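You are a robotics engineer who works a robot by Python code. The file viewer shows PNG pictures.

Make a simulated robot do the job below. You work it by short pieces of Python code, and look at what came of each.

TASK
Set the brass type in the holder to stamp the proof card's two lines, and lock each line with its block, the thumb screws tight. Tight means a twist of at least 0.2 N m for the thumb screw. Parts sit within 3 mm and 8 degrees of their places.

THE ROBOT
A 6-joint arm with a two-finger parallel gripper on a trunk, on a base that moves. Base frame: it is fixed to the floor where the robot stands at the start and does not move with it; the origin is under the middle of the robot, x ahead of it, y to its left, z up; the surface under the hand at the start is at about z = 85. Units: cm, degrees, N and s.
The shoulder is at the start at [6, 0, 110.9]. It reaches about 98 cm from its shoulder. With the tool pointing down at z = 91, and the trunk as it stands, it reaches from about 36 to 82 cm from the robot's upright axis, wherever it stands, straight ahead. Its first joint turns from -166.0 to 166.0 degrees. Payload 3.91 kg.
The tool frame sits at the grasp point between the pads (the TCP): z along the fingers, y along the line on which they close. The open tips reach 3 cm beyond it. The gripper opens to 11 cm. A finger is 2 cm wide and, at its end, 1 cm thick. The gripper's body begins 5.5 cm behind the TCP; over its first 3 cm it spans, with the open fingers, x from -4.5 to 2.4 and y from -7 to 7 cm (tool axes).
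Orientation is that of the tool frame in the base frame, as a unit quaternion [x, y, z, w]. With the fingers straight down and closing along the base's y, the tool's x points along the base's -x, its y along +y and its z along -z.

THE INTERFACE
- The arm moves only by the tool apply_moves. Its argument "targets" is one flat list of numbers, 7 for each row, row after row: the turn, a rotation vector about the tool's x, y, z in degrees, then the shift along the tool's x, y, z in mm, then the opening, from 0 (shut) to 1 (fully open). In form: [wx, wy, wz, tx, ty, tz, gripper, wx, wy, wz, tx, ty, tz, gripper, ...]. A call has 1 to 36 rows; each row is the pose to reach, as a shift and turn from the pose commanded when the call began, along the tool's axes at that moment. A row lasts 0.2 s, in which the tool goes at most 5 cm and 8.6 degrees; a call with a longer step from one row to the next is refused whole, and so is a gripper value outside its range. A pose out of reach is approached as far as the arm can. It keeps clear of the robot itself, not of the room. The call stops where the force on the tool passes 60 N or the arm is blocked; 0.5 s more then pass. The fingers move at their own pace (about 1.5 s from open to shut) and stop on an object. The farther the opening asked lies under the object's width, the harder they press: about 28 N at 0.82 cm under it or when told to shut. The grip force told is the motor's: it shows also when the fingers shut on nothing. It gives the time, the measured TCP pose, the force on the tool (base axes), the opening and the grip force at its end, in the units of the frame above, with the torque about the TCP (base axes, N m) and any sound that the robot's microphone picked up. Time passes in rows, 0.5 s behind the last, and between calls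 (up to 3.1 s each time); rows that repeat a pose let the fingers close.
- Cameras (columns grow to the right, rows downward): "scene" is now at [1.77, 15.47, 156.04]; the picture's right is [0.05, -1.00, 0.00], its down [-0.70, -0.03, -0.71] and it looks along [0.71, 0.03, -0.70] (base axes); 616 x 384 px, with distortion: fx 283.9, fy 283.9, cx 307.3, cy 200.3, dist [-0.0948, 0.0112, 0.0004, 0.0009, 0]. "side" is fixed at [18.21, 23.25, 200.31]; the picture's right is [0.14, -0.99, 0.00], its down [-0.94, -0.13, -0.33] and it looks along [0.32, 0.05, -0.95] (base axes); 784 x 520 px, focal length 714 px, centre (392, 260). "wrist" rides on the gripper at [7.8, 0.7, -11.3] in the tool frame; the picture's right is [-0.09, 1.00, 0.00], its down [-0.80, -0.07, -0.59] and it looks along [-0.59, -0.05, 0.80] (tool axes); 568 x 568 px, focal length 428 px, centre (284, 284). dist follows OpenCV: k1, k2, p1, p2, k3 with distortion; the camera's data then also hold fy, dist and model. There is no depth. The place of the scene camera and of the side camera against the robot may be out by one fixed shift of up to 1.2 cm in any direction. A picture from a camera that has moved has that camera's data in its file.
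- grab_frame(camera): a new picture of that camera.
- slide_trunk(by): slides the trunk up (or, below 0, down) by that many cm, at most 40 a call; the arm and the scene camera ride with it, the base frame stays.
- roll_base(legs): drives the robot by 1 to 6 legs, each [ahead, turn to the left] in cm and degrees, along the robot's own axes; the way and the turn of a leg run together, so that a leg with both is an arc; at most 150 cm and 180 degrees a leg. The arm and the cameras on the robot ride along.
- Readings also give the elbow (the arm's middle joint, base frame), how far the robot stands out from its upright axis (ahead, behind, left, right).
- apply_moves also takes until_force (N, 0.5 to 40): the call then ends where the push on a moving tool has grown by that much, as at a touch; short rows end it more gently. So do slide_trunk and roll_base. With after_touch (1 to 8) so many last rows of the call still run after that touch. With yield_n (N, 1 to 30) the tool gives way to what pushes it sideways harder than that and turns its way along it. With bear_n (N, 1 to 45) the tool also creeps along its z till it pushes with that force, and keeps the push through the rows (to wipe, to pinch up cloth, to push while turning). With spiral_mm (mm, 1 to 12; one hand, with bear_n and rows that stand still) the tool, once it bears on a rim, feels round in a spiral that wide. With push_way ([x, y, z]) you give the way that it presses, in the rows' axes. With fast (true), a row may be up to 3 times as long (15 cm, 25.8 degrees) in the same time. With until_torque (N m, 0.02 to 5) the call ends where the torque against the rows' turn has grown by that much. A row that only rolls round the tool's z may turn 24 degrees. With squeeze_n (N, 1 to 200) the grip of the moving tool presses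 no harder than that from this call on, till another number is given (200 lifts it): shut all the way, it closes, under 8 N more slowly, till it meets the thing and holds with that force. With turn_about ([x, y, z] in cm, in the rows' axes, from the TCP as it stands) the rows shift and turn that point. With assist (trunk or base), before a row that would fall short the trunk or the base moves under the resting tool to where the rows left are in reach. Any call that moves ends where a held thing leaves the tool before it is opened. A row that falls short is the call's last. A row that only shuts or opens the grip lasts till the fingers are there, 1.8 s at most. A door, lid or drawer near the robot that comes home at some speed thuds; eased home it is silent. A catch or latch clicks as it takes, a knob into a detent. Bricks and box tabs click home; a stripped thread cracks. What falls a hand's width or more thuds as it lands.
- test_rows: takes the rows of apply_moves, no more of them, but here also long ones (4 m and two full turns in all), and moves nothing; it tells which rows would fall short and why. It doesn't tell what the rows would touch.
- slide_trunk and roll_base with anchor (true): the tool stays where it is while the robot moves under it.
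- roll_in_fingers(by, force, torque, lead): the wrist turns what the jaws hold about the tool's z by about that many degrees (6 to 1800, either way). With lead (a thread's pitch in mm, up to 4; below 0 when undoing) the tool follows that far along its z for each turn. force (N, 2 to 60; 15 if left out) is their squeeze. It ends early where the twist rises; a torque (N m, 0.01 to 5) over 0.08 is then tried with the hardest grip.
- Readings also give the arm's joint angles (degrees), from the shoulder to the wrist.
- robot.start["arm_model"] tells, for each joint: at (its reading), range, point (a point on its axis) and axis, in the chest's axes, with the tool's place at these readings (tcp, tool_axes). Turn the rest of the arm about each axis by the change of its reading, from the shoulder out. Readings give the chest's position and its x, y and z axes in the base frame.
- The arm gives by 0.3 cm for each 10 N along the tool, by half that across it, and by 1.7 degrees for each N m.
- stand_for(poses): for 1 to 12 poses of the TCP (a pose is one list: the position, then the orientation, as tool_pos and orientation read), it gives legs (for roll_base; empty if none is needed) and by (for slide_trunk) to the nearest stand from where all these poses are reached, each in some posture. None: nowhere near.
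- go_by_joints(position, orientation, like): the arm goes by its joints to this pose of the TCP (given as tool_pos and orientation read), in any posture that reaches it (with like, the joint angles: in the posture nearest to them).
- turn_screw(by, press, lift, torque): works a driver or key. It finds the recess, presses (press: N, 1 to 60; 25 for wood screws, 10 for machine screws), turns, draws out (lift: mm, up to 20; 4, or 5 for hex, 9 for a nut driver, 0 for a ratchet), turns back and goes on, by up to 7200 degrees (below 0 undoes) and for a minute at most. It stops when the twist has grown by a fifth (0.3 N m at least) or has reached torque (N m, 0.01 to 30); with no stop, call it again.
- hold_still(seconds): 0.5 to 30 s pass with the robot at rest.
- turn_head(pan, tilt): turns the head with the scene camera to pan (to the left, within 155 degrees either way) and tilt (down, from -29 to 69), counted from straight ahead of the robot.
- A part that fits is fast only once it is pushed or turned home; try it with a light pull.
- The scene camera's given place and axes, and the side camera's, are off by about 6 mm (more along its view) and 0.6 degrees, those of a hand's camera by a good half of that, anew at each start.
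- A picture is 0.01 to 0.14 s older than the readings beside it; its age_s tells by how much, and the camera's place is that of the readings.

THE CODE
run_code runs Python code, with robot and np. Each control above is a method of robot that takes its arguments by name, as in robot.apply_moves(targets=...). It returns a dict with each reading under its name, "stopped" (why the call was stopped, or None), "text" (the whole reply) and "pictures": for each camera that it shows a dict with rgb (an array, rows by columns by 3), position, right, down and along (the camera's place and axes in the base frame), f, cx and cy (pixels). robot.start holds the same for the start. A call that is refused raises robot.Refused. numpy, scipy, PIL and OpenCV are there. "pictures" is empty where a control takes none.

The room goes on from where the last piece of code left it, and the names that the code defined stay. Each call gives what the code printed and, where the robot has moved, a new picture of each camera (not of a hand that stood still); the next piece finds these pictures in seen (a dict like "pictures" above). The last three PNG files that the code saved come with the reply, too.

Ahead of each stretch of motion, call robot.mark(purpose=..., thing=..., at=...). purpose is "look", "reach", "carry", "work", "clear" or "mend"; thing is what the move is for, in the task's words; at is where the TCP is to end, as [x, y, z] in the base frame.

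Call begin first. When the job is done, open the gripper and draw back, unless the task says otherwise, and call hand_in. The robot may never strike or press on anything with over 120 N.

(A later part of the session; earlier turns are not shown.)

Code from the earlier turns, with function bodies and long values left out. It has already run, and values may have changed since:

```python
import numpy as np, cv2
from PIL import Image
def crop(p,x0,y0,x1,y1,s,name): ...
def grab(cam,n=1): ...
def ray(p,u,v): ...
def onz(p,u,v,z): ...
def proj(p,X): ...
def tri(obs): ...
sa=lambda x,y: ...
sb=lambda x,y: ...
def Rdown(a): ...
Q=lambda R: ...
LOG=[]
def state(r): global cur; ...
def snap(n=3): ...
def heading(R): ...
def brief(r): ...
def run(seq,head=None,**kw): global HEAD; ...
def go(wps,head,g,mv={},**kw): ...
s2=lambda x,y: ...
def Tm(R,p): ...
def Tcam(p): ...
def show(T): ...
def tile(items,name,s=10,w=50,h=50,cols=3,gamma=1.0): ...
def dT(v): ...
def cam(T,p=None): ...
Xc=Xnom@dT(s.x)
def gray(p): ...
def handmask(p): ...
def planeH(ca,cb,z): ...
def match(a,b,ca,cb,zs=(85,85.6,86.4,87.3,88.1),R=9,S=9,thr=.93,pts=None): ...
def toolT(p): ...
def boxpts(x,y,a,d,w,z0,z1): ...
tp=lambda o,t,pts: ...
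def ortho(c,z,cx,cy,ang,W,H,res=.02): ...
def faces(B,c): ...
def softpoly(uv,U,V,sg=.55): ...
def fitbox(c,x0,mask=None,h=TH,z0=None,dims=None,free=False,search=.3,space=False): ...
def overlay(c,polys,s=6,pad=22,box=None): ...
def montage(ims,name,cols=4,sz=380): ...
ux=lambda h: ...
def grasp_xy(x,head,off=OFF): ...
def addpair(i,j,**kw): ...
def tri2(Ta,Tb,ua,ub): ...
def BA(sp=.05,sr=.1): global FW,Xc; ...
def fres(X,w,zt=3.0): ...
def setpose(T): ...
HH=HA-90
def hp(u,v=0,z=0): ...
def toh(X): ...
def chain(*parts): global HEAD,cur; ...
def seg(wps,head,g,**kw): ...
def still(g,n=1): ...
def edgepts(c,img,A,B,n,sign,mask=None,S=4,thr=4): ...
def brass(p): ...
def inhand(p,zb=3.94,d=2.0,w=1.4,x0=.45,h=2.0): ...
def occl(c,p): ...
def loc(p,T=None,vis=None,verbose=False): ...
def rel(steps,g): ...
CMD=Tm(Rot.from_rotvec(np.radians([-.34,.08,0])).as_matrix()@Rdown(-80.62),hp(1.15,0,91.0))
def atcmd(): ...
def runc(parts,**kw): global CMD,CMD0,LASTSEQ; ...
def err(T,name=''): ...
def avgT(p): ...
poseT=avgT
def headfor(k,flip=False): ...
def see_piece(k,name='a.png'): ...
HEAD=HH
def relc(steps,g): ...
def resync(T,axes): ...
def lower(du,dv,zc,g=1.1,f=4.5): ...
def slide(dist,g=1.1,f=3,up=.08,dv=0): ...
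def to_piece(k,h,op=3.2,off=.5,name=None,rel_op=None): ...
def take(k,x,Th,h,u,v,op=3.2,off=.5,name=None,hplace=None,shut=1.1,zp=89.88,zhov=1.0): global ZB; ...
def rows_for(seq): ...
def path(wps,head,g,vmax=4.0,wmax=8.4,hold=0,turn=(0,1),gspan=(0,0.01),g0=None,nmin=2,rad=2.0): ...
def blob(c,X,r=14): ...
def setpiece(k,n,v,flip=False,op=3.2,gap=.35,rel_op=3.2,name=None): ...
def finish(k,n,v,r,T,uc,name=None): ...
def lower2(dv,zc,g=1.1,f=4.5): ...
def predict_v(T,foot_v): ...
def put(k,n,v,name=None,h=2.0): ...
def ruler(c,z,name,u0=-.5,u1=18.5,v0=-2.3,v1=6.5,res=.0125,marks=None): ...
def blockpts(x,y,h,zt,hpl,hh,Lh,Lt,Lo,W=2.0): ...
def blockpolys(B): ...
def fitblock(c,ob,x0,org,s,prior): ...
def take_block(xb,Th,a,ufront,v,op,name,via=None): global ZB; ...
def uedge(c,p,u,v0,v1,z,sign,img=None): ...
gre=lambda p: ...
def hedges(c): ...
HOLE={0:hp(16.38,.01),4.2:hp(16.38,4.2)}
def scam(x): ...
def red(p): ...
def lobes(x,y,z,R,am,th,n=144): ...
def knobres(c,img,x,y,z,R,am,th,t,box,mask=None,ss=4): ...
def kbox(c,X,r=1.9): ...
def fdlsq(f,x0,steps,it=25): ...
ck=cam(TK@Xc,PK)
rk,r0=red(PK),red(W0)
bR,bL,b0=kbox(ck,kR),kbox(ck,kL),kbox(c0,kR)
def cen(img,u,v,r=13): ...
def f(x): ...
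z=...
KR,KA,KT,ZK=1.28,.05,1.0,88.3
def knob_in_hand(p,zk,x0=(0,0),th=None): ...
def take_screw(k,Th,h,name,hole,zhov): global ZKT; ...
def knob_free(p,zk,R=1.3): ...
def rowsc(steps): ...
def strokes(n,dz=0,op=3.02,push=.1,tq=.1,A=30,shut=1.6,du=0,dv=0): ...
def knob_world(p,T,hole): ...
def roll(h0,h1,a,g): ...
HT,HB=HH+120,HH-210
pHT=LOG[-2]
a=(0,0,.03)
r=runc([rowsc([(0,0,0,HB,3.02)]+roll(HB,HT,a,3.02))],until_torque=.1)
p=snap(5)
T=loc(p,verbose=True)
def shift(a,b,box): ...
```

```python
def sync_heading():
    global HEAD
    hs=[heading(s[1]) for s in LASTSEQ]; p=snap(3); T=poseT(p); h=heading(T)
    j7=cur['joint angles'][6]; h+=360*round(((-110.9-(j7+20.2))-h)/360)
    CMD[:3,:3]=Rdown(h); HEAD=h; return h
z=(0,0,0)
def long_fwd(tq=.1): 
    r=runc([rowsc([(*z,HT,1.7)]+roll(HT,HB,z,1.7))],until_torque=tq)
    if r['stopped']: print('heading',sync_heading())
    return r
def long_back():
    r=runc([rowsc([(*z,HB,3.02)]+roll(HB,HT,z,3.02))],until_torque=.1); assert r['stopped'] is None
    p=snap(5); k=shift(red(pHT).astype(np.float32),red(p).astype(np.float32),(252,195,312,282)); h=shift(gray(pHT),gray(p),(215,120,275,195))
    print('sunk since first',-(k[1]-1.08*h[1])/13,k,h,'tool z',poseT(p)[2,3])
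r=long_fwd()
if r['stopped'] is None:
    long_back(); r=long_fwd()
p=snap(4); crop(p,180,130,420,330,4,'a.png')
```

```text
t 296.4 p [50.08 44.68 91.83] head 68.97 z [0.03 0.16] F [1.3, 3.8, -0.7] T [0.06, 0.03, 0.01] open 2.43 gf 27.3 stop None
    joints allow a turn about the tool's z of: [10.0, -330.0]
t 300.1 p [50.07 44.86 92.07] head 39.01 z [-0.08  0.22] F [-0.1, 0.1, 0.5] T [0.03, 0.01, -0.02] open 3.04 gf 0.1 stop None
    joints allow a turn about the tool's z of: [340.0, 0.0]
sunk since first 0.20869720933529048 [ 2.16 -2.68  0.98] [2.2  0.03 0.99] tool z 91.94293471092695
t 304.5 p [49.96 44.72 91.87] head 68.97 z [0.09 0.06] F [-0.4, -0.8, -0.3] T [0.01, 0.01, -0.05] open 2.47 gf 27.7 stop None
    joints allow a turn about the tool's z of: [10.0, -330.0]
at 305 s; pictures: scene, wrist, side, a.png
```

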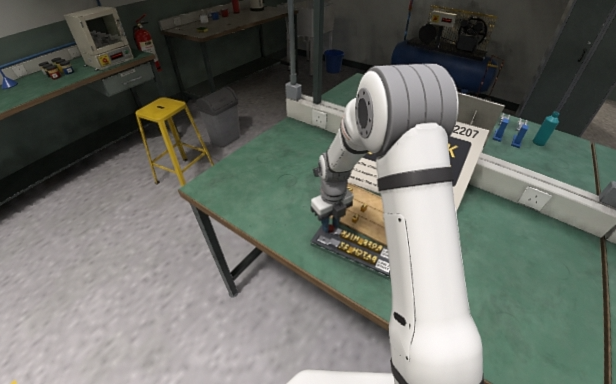

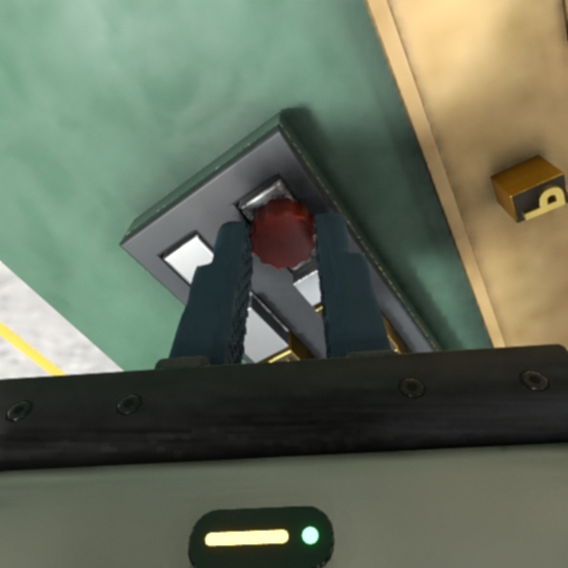

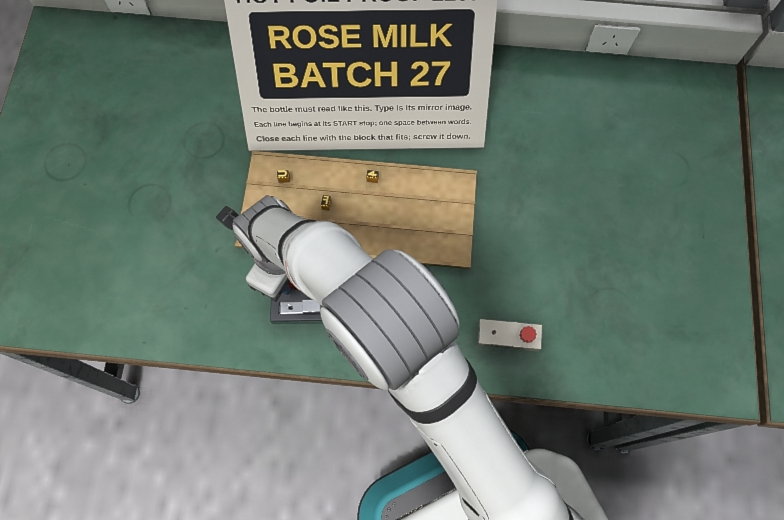

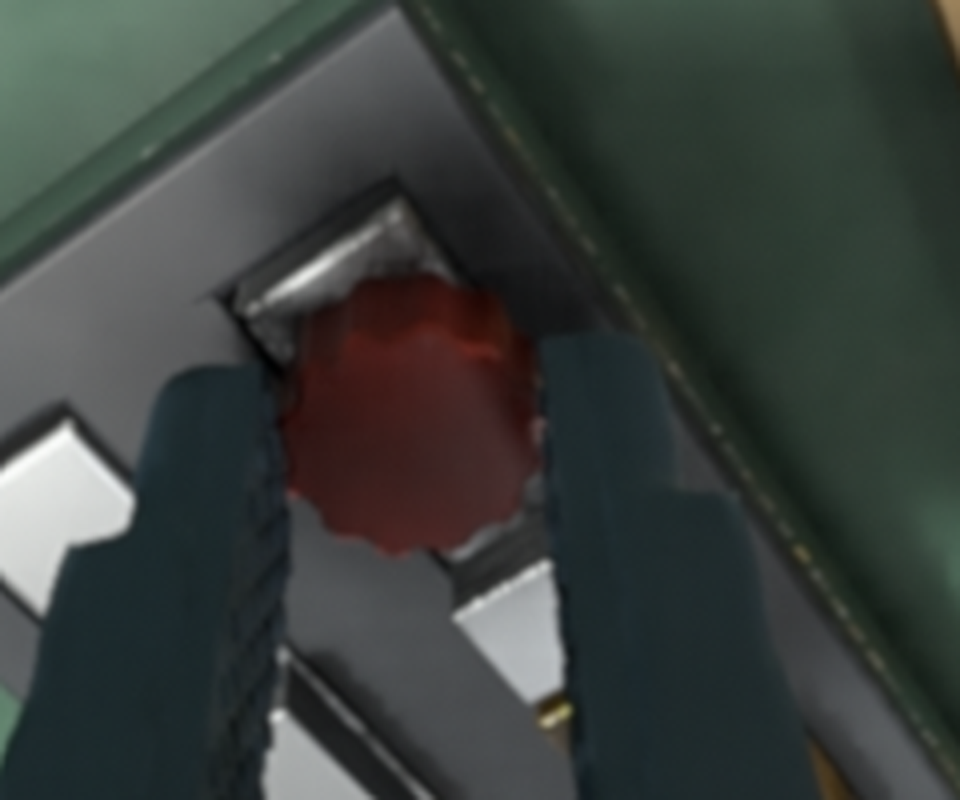

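```python
def strokes(n,Hc,dz=0,op=3.02,tq=.1,A=30,shut=2.1,du=0,dv=0):
    st=[(0,0,0,HEAD,op)]; a=(du,dv,dz)
    if abs(dz)+abs(du)+abs(dv)>0: st+=[(*a,HEAD,op)]
    for i in range(n):
        if i: st+=[(*a,Hc-A,op)]
        st+=roll(HEAD if i==0 else Hc-A,Hc+A,a,op)+[(*a,Hc+A,shut)]+[(*a,Hc+A-2*A*k/4,shut) for k in(1,2,3,4)]
    r=runc([rowsc(st)],until_torque=tq)
    if r['stopped']: print('heading',sync_heading(),'from the middle',HEAD-Hc)
    return r
r=strokes(3,HH-180,dz=-.72)
p=snap(4); err(poseT(p)); crop(p,180,130,420,330,4,'a.png')
```

```text
t 313.6 p [50.07 44.84 91.4 ] head 68.97 z [0.38 0.26] F [0.9, 0.5, 2.6] T [-0.02, 0.05, -0.02] open 2.48 gf 10.6 stop None
    joints allow a turn about the tool's z of: [10.0, -330.0]
 u,v,z [16.55 -0.02] 91.35 minus cmd [ 0.05 -0.14  0.21] head -0.10 tilt [0.37 0.18]
at 314 s; pictures: scene, wrist, side, a.png
```

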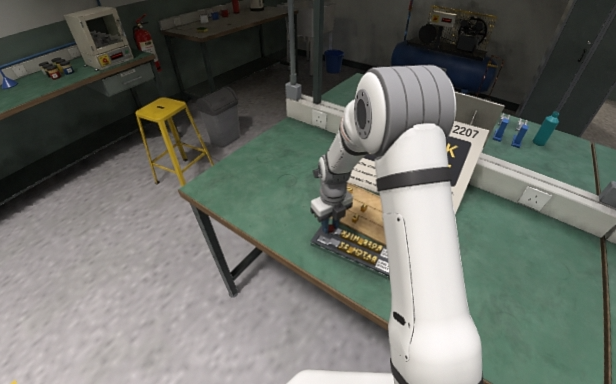

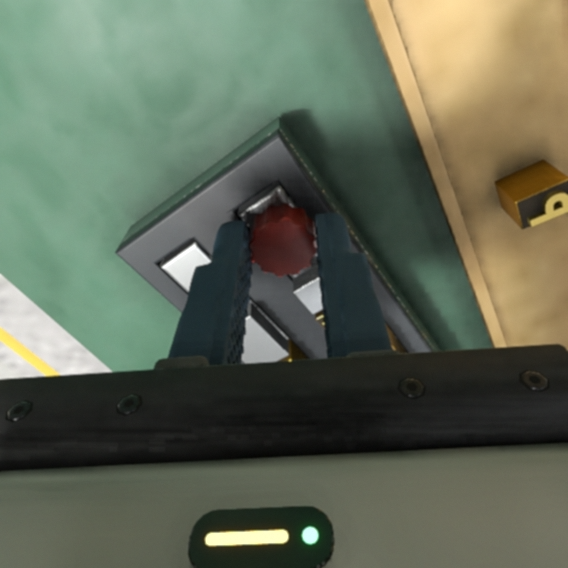

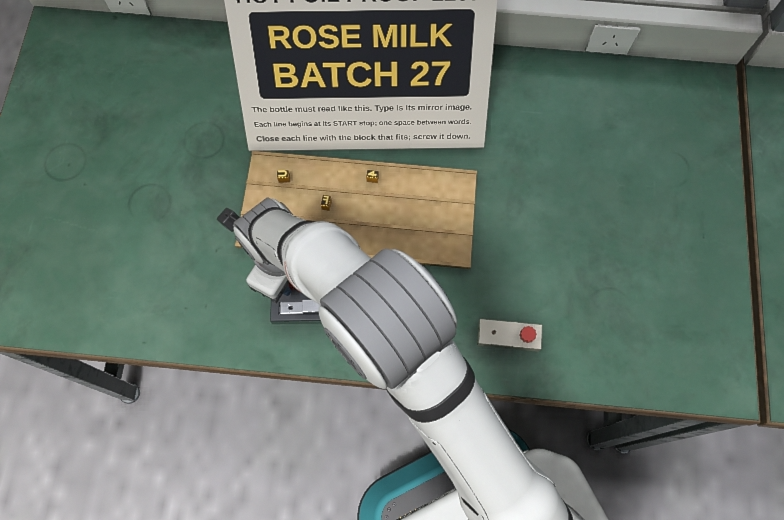

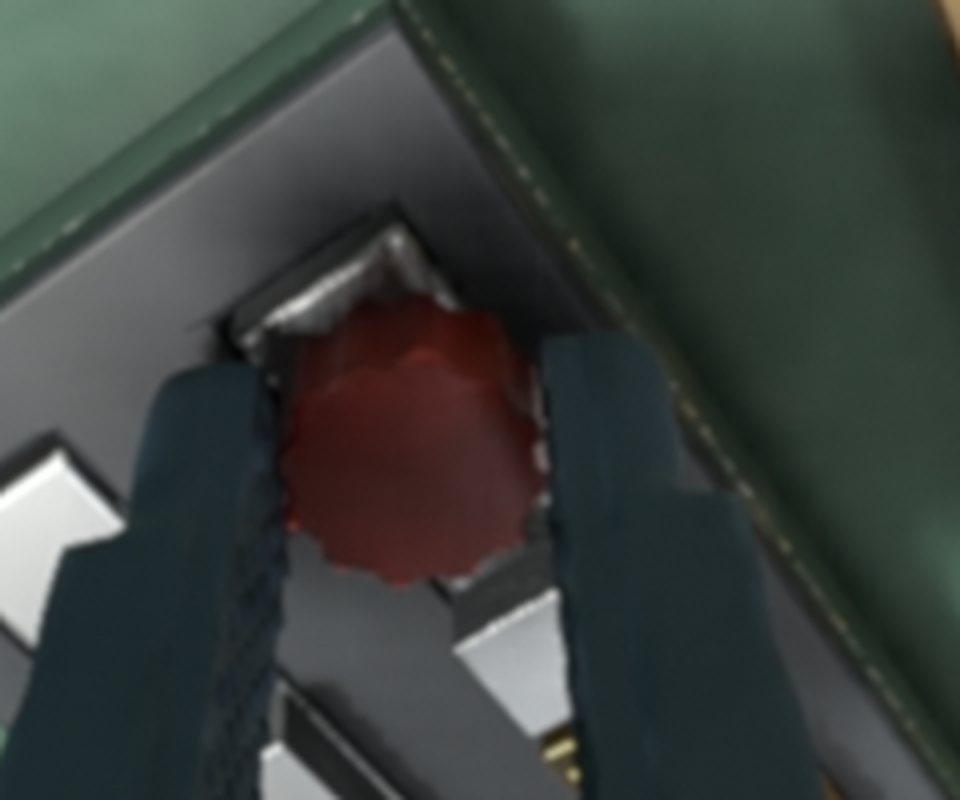

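```python
r=strokes(3,HH-180)
if r['stopped'] is None: r=strokes(3,HH-180)
p=snap(4); err(poseT(p)); crop(p,180,130,420,330,4,'a.png')
```

```text
t 316.6 p [49.94 44.84 91.2 ] head 113.10 z [0.09 0.35] F [0.4, 0.1, 1.7] T [-0.05, 0.06, -0.08] open 2.49 gf 13.6 stop stopped in row 8: the torque grew by the amount asked; the commanded pose is now the measured one
    joints allow a turn about the tool's z of: [50.0, -280.0]
    stopped in row 8: the torque grew by the amount asked; the commanded pose is now the measured one
heading -246.8692185808526 from the middle 14.030781419147388
 u,v,z [16.56 -0.04] 91.18 minus cmd [ 0.06 -0.16  0.04] head 0.00 tilt [0.16 0.31]
at 317 s; pictures: scene, wrist, side, a.png
```

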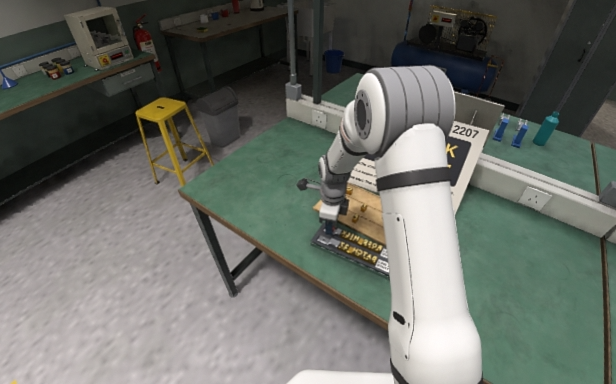

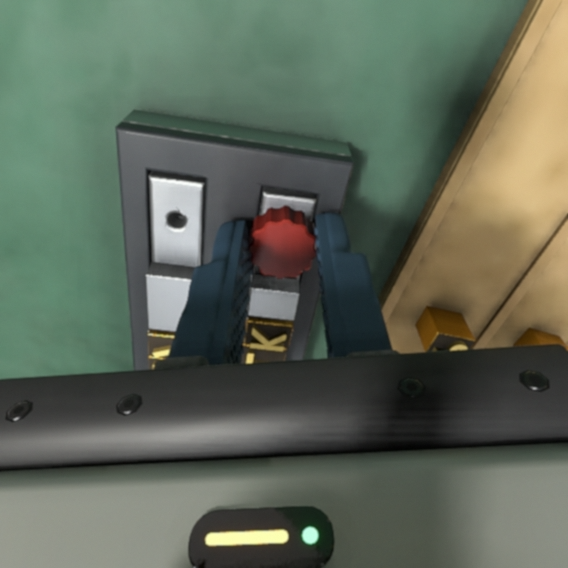

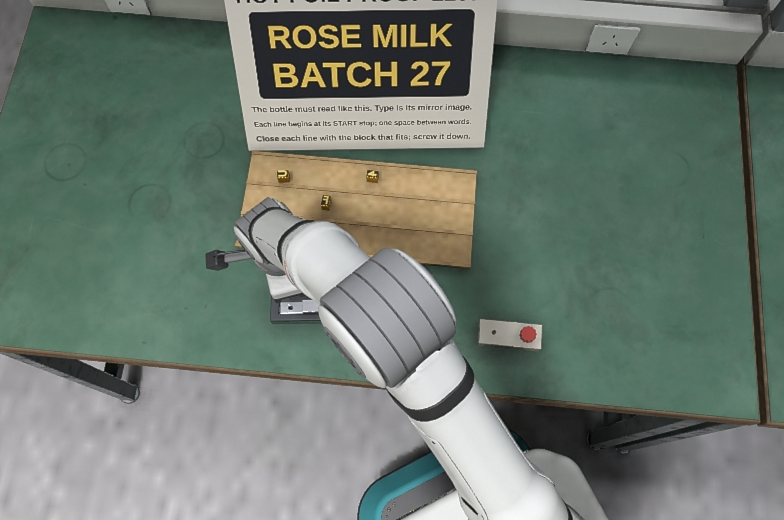

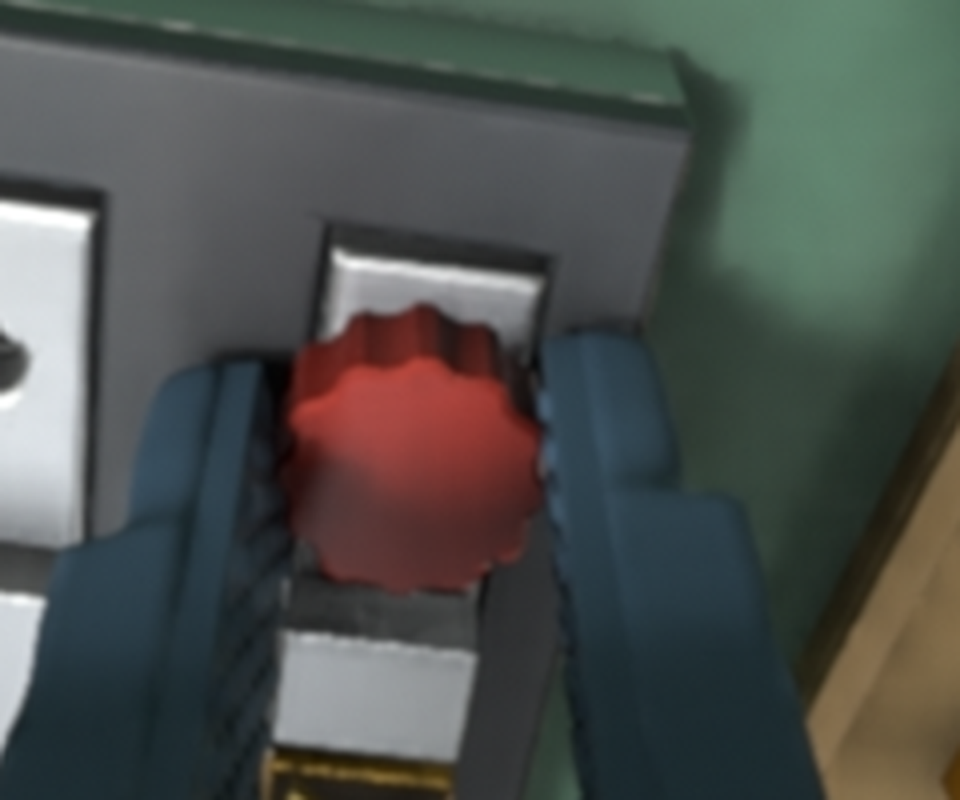

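```python
def sync_pos():
    CMD[:3,3]=poseT(LOG[-1])[:3,3]
sync_pos()
def tighten(deg,tq=.42,step=2.,close=True):
    h=HEAD; n=int(round(deg/step))
    r=runc([rowsc(([(0,0,0,h,1.5)] if close else [])+[(0,0,0,h-step*k,1.5) for k in range(1,n+1)]+[(0,0,0,h-step*n,1.5)]*2)],until_torque=tq)
    if r['stopped']: print('heading',sync_heading()); sync_pos()
    return r
r=tighten(12)
p=snap(4); crop(p,180,130,420,330,4,'a.png')
```

```text
t 319.2 p [49.94 44.84 91.2 ] head 101.45 z [0.15 0.18] F [-0.7, 0.1, -0.1] T [0.01, 0.02, 0.07] open 2.43 gf 27.1 stop None
    mean force: [-0.31, -0.41, 0.67]
    joints allow a turn about the tool's z of: [40.0, -300.0]
at 319 s; pictures: scene, wrist, side, a.png
```

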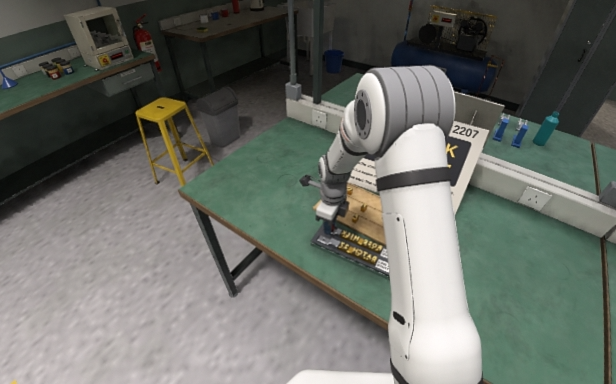

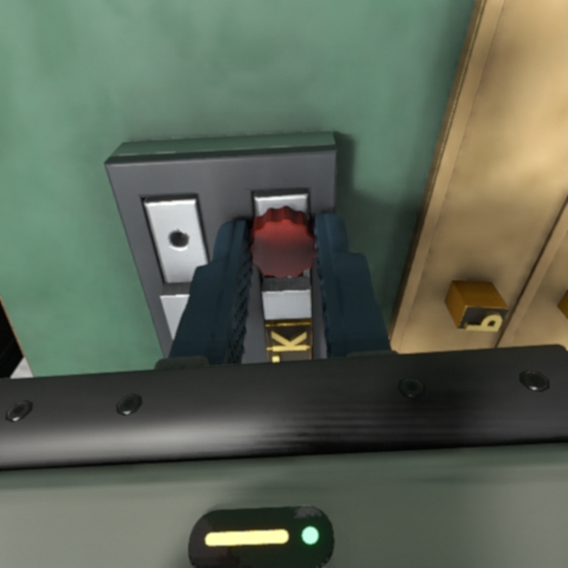

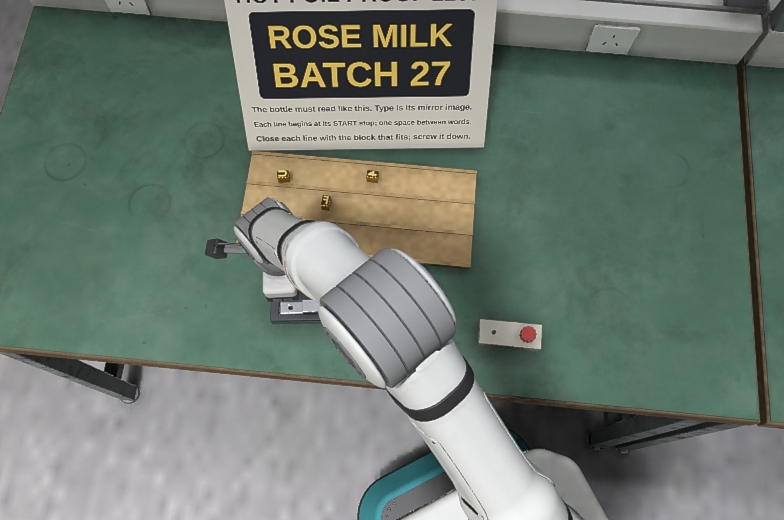

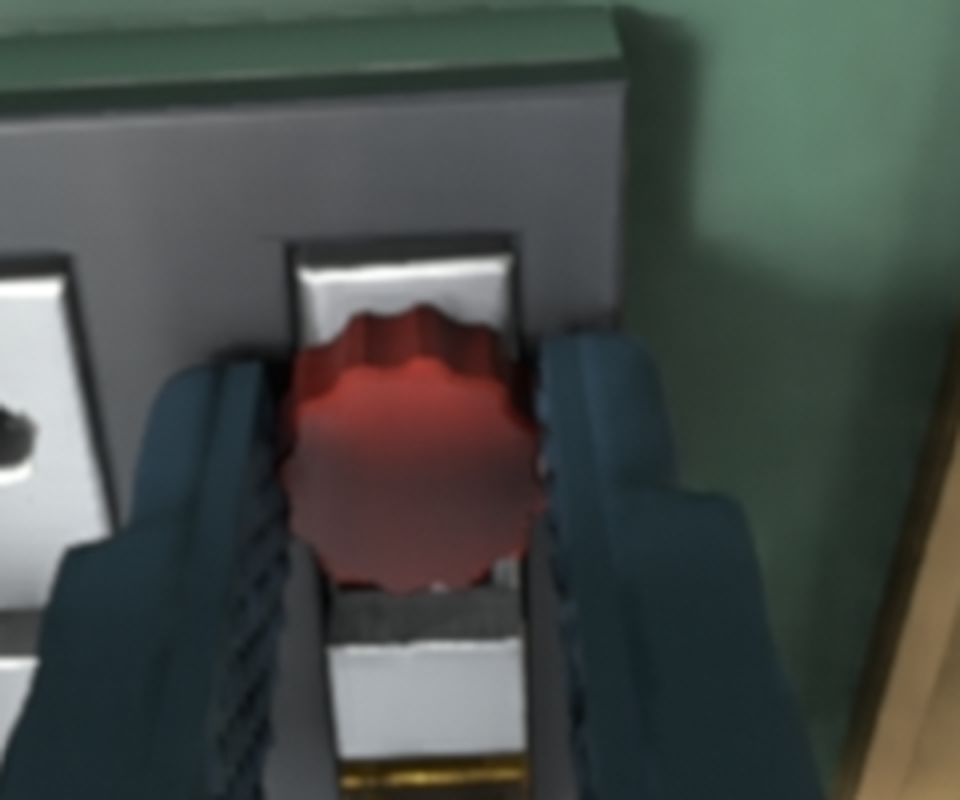

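```python
r=tighten(30,tq=.3,step=3,close=False)
p=snap(4); crop(p,180,130,420,330,4,'a.png'); print(HEAD-(HH-180))
```

```text
t 322.1 p [49.95 44.85 91.2 ] head 71.61 z [0.25 0.04] F [0.4, -2.0, -0.2] T [-0.01, -0.01, 0.09] open 2.43 gf 26.6 stop None
    mean force: [1.5, -2.75, 0.18]
    joints allow a turn about the tool's z of: [10.0, -330.0]
-27.969218580852612
at 322 s; pictures: scene, wrist, side, a.png
```

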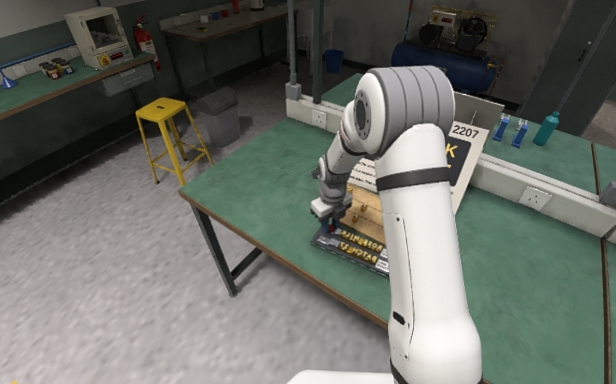

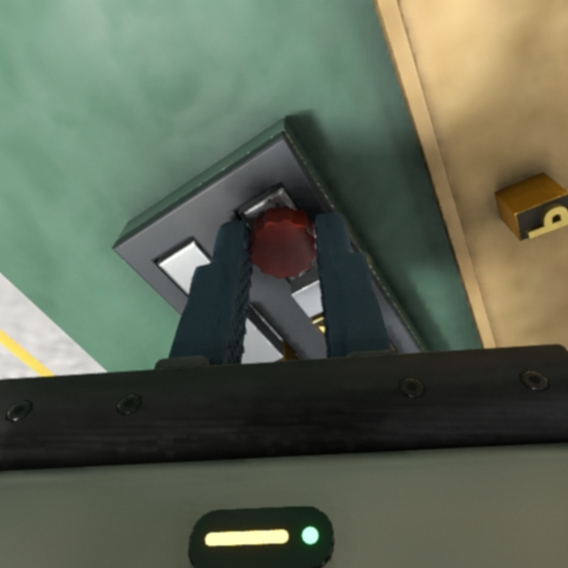

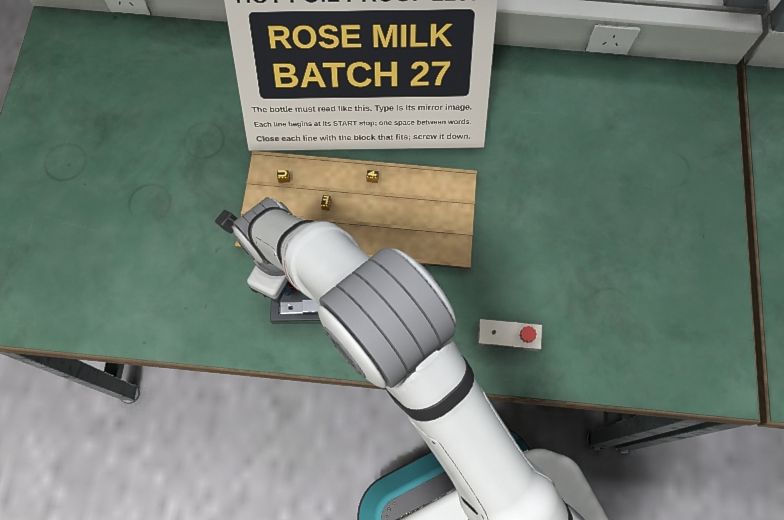

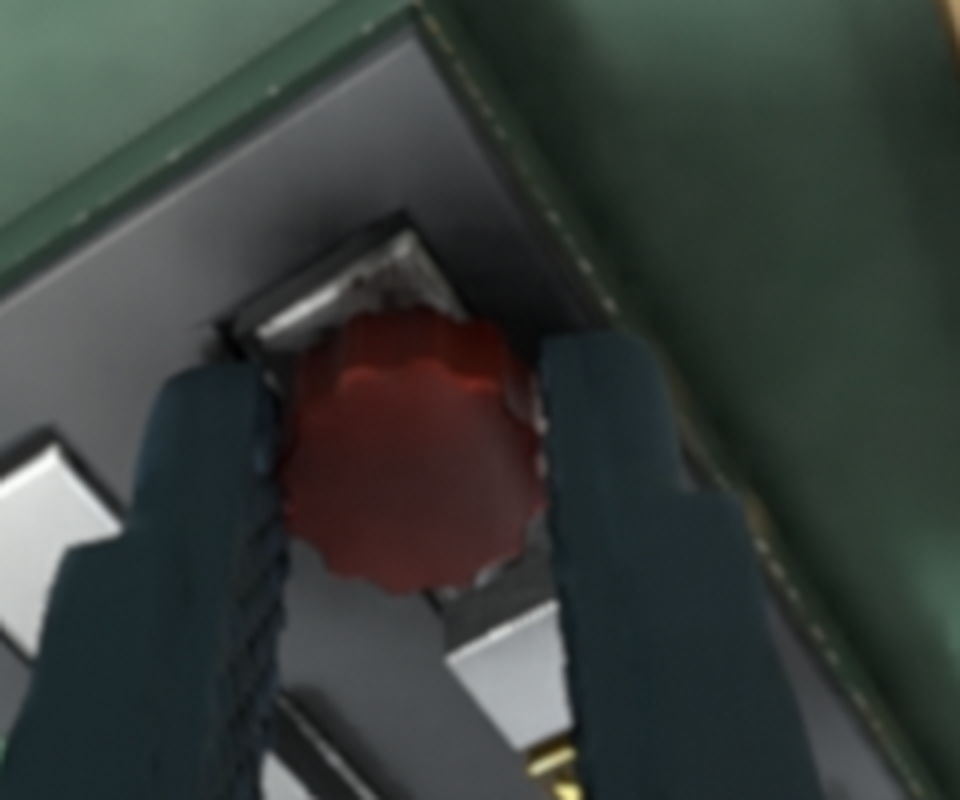

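```python
def tight_stroke(Hc,tq=.3,A=30,step=5,op=3.02):
    z=(0,0,0); n=int(2*A/step)
    r=runc([rowsc([(*z,HEAD,op)]+roll(HEAD,Hc+A,z,op)+[(*z,Hc+A,1.4)]+[(*z,Hc+A-step*k,1.4) for k in range(1,n+1)])],until_torque=tq)
    if r['stopped']: print('heading',sync_heading(),'from the middle',HEAD-Hc); sync_pos()
    return r
r=tight_stroke(HH-180)
p=snap(4); crop(p,180,130,420,330,4,'a.png')
```

```text
t 328.8 p [49.94 44.79 91.22] head 83.52 z [0.34 0.31] F [-0.9, 0.5, 1.1] T [0.0, 0.04, -0.15] open 2.44 gf 28.3 stop stopped in row 15: the torque grew by the amount asked; the commanded pose is now the measured one
    joints allow a turn about the tool's z of: [20.0, -310.0]
    stopped in row 15: the torque grew by the amount asked; the commanded pose is now the measured one
heading -276.50808674468385 from the middle -15.608086744683874
at 329 s; pictures: scene, wrist, side, a.png
```

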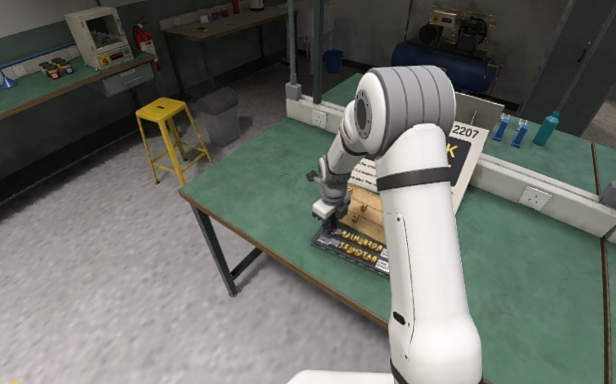

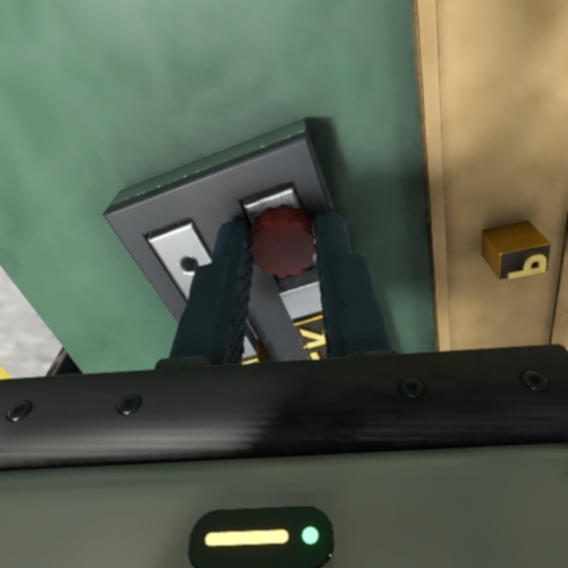

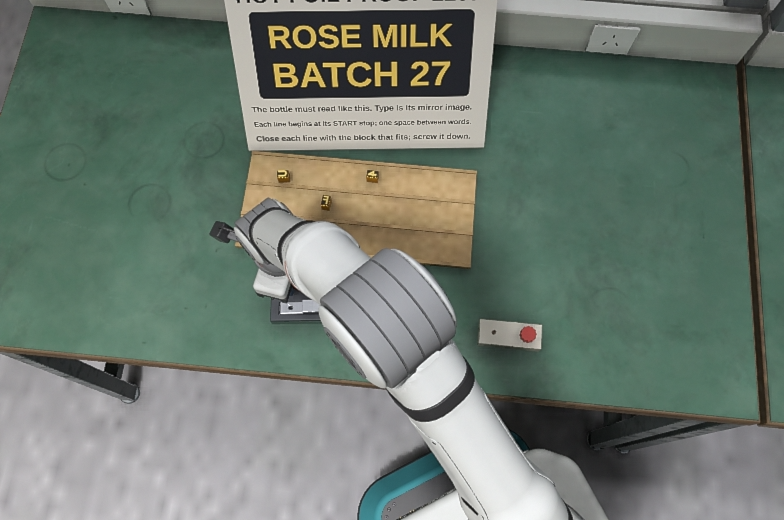

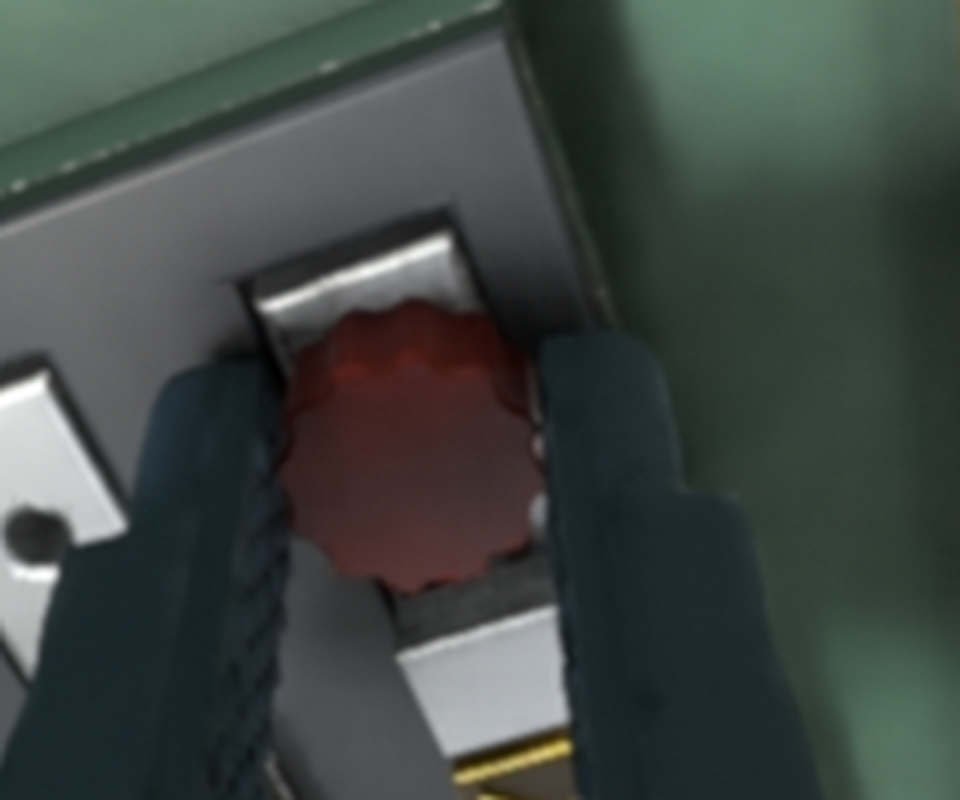

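```python
h=HEAD
r=runc([rowsc([(0,0,0,h-k,1.4) for k in range(1,15)])],until_torque=.45)
if r['stopped']: print('heading',sync_heading(),'turned',h-HEAD); sync_pos()
p=snap(4); crop(p,180,130,420,330,4,'a.png'); print(knob_free(LOG[-3],2.1),knob_free(p,2.1))
```

```text
t 333.8 p [49.95 44.75 91.14] head 70.78 z [0.37 0.27] F [1.2, -3.2, 0.9] T [-0.04, -0.02, 0.37] open 2.44 gf 27.2 stop None
    joints allow a turn about the tool's z of: [10.0, -330.0]
(array([ 0.2 , -0.05, 21.66,  1.3 ,  0.95]), np.float32(0.19886531)) (array([ 0.18, -0.02, 25.51,  1.24,  1.24]), np.float32(0.10196912))
at 334 s; pictures: scene, wrist, side, a.png
```

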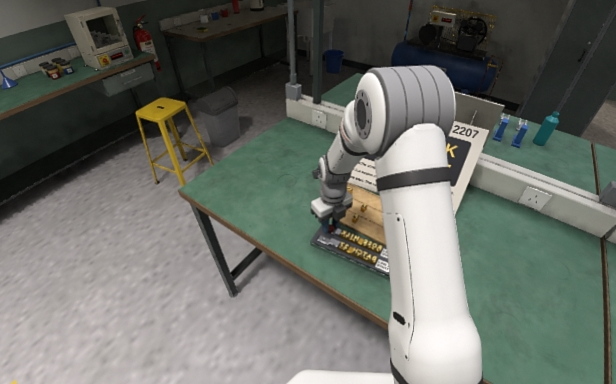

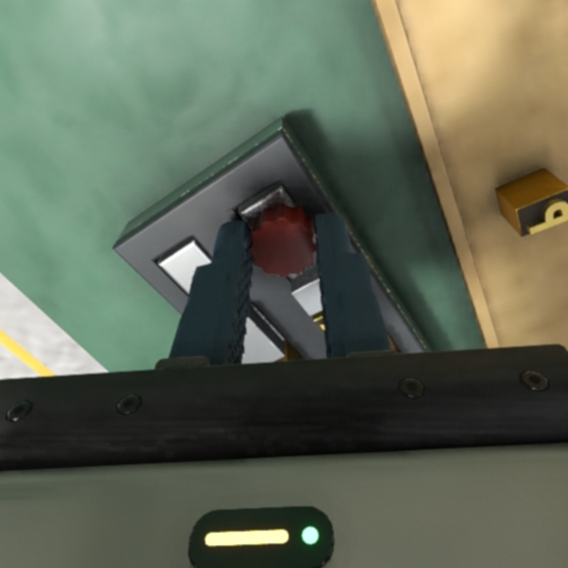

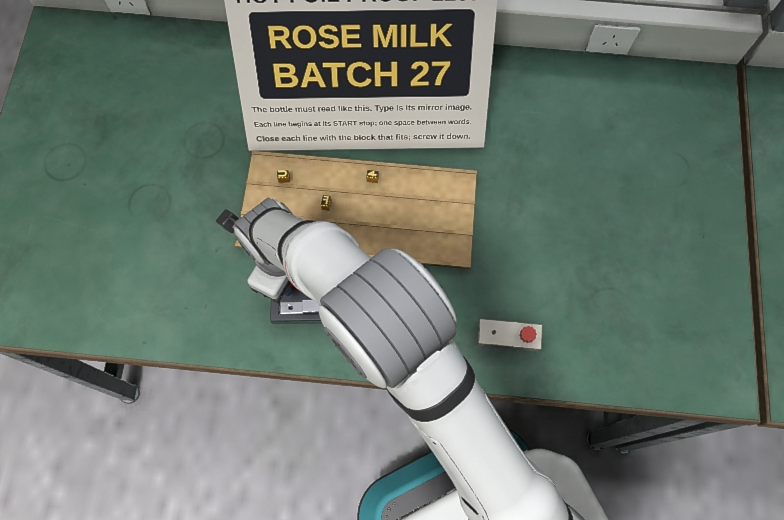

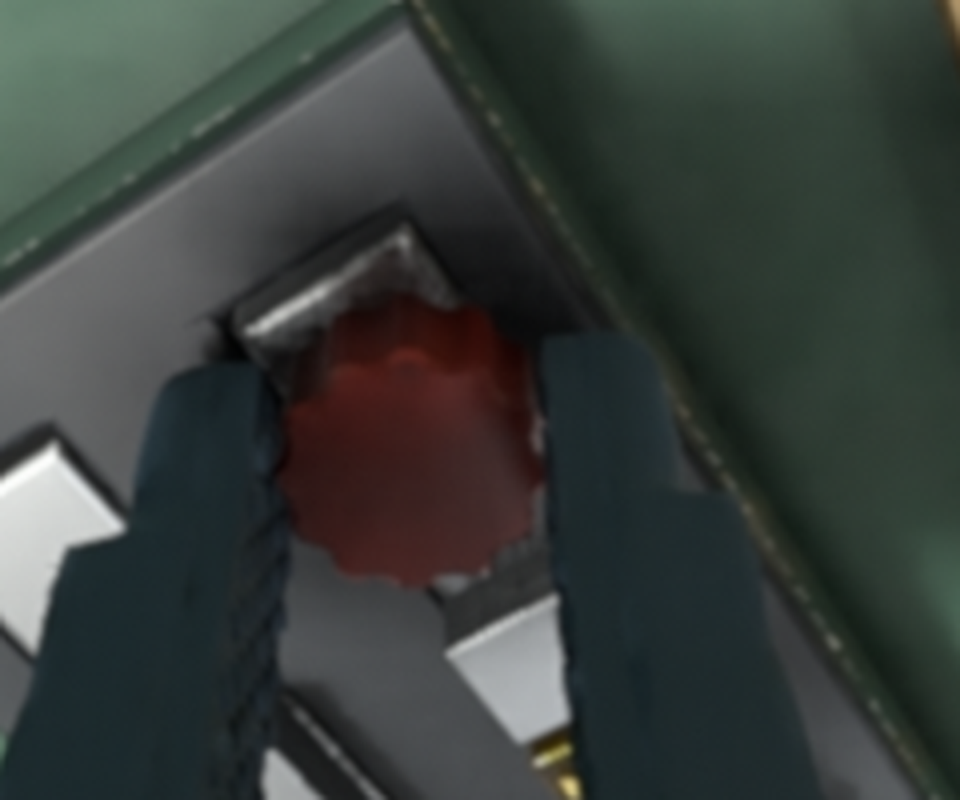

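```python
ZK=88.6; KR,KT=1.26,1.15
kR2,e=fdlsq(lambda x:knobres(ck,rk,x[0],x[1],ZK,x[3],KA,x[2],KT,bR),[46.94,5.5,6.5,1.25],[.02,.02,1,.02]); print(kR2,e)
p0=CMD[:3,3].copy(); g=np.r_[kR2[:2],0]; hS=-188.4
parts=[still(3.2,1),seg([p0*[1,1,0]+[0,0,95.5],g+[0,0,95.5],g+[0,0,93.6]],hS,4.2,vmax=4.2,turn=(.07,.95),hold=1,rad=1.8,g0=3.2,gspan=(.3,1))]
atcmd(); t=robot.test_rows(targets=rows_for(chain(*parts)[0])); print(t['text'])
assert 'every row' in t['text']
robot.mark(purpose='reach',thing='thumb screw for line 2',at=(g+[0,0,91.1]).tolist())
runc(parts); PK2=snap(8); TK2=poseT(PK2); err(TK2)
c=cam(TK2@Xc,PK2); bx=kbox(c,g+[0,0,ZK]); im=red(PK2)
for zz in(88.4,88.6,88.8):
    x,e=fdlsq(lambda x:knobres(c,im,x[0],x[1],zz,x[3],KA,x[2],KT,bx),[*g[:2],6.5,1.25],[.02,.02,1,.02]); print(zz,x,e)
crop(PK2,190,100,390,300,4,'b.png')
```

```text
[46.94  5.51  6.52  1.24] 0.06031456
every row is in reach
t 338.2 p [47.3   5.23 93.33] head 171.98 z [0.24 0.1 ] F [-0.4, 0.1, 1.0] T [0.03, -0.01, 0.0] open 4.26 gf 0.1 stop None
    joints allow a turn about the tool's z of: [160.0, -180.0]
 u,v,z [-22.17   9.01] 93.27 minus cmd [-0.37 -0.24 -0.33] head 0.34 tilt [0.27 0.1 ]
88.4 [46.96  5.49  6.08  1.26] 0.04036847
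88.6 [46.86  5.52  6.08  1.24] 0.040633347
88.8 [46.77  5.54  6.15  1.23] 0.04077144
at 338 s; pictures: scene, wrist, side, b.png
```

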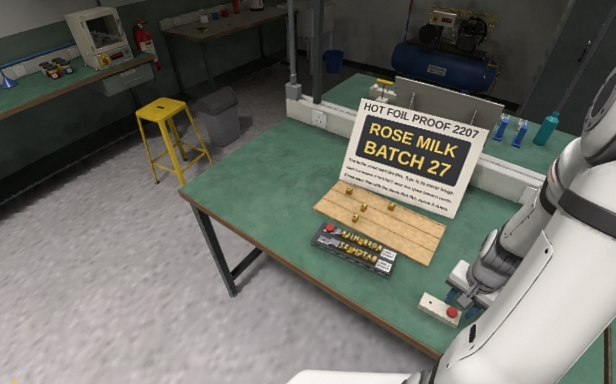

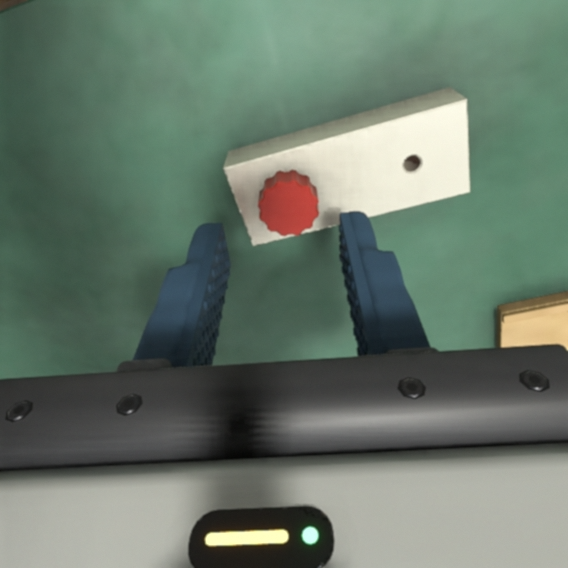

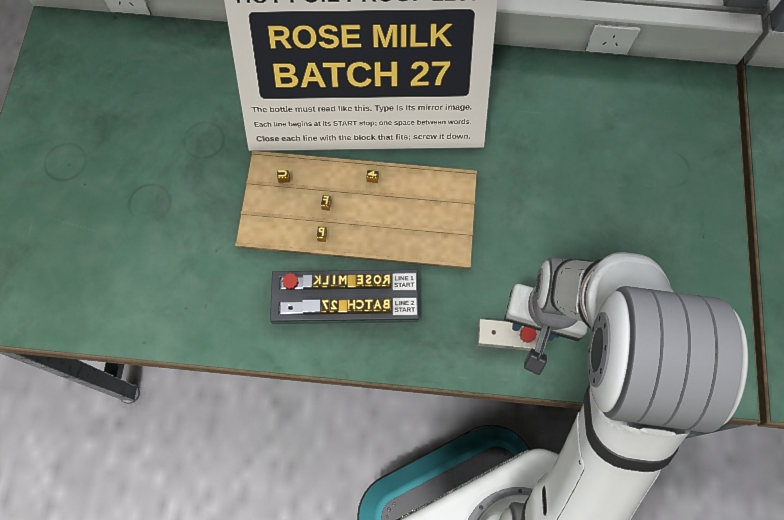

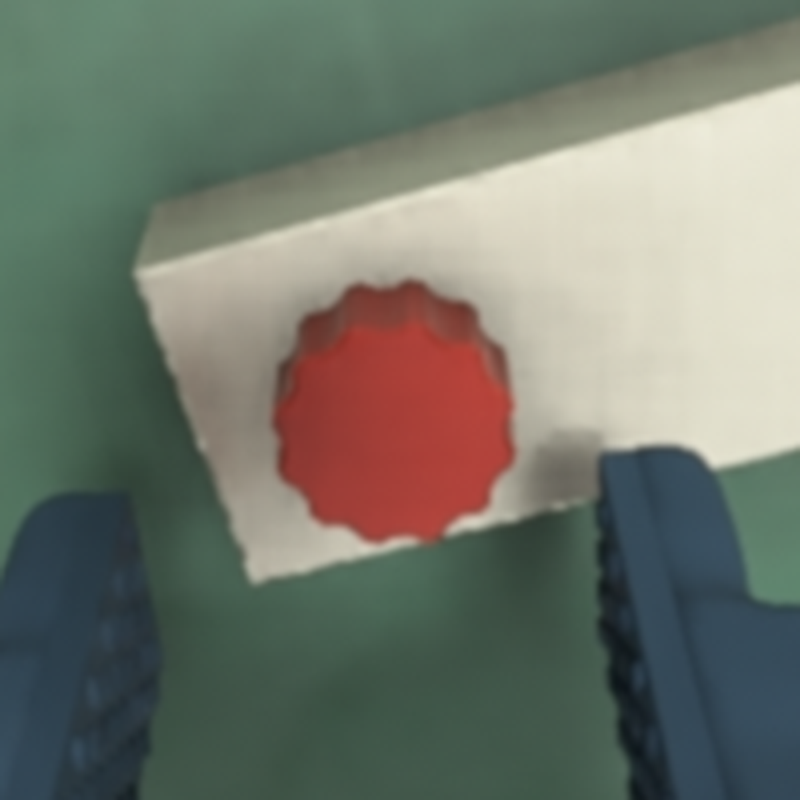

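```python
p=snap(5); Image.fromarray(p['rgb']).save('w.png'); print(poseT(p)[:3,3], toh(poseT(p)[:3,3]))
s=grab('side',3); Image.fromarray(s['rgb']).save('s.png')
print(KR,KA,KT,HT,HB,z)
```

```text
[47.24  5.18 93.27] [-22.17   9.01]
1.26 0.05 1.15 39.099999999999994 -290.9 (0, 0, 0)
at 338 s; pictures: w.png, s.png
```

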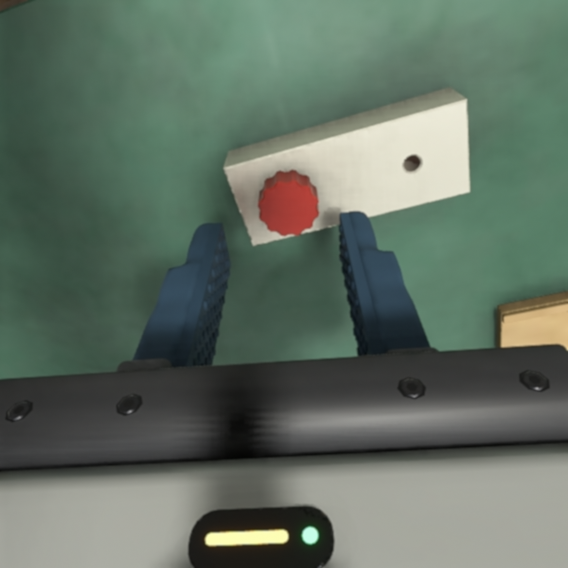

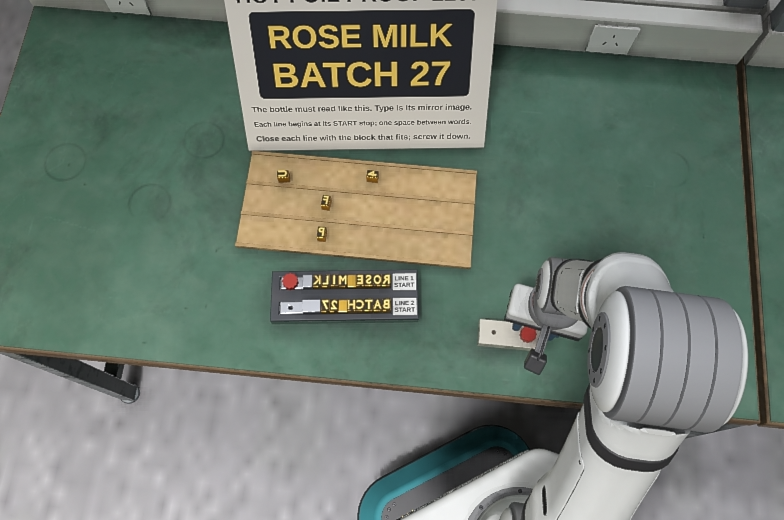

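```python
CMD[:3,3]=poseT(p)[:3,3]+[0,0,.03]
ZK=88.52; g=np.array([46.93,5.50,0]); zp=ZK+3-.55
robot.mark(purpose='reach',thing='thumb screw of line 2',at=(g+[0,0,zp]).tolist())
runc([seg([g+[0,0,92.2],g+[0,0,zp]],HEAD,4.2,vmax=1.1,hold=1,rad=.6),still(1.6,1)])
p=snap(5); T=poseT(p); err(T,'grasp'); ZKT=T[2,3]-ZK; ih,im=knob_in_hand(p,ZKT); print('knob in hand',ih,'top at',ZKT, knob_free(p,ZKT))
Image.fromarray(im).save('k.png') if isinstance(im,np.ndarray) else im.save('k.png')
```

```text
t 340.1 p [46.99  5.76 90.99] head 171.98 z [ 0.21 -0.24] F [-0.2, -2.2, 0.8] T [-0.14, -0.05, -0.03] open 2.41 gf 22.5 stop None
    mean force: [-0.25, -0.96, 0.31]
    joints allow a turn about the tool's z of: [160.0, -180.0]
grasp u,v,z [-21.63   9.25] 90.97 minus cmd [ 0.17 -0.02  0.  ] head 0.30 tilt [ 0.19 -0.16]
knob in hand [ 0.09 -0.01 15.13  0.05] top at 2.452750972811046 (array([ 0.08,  0.01, 15.24,  1.26,  1.18]), np.float32(0.04765511))
at 340 s; pictures: scene, wrist, side, k.png
```

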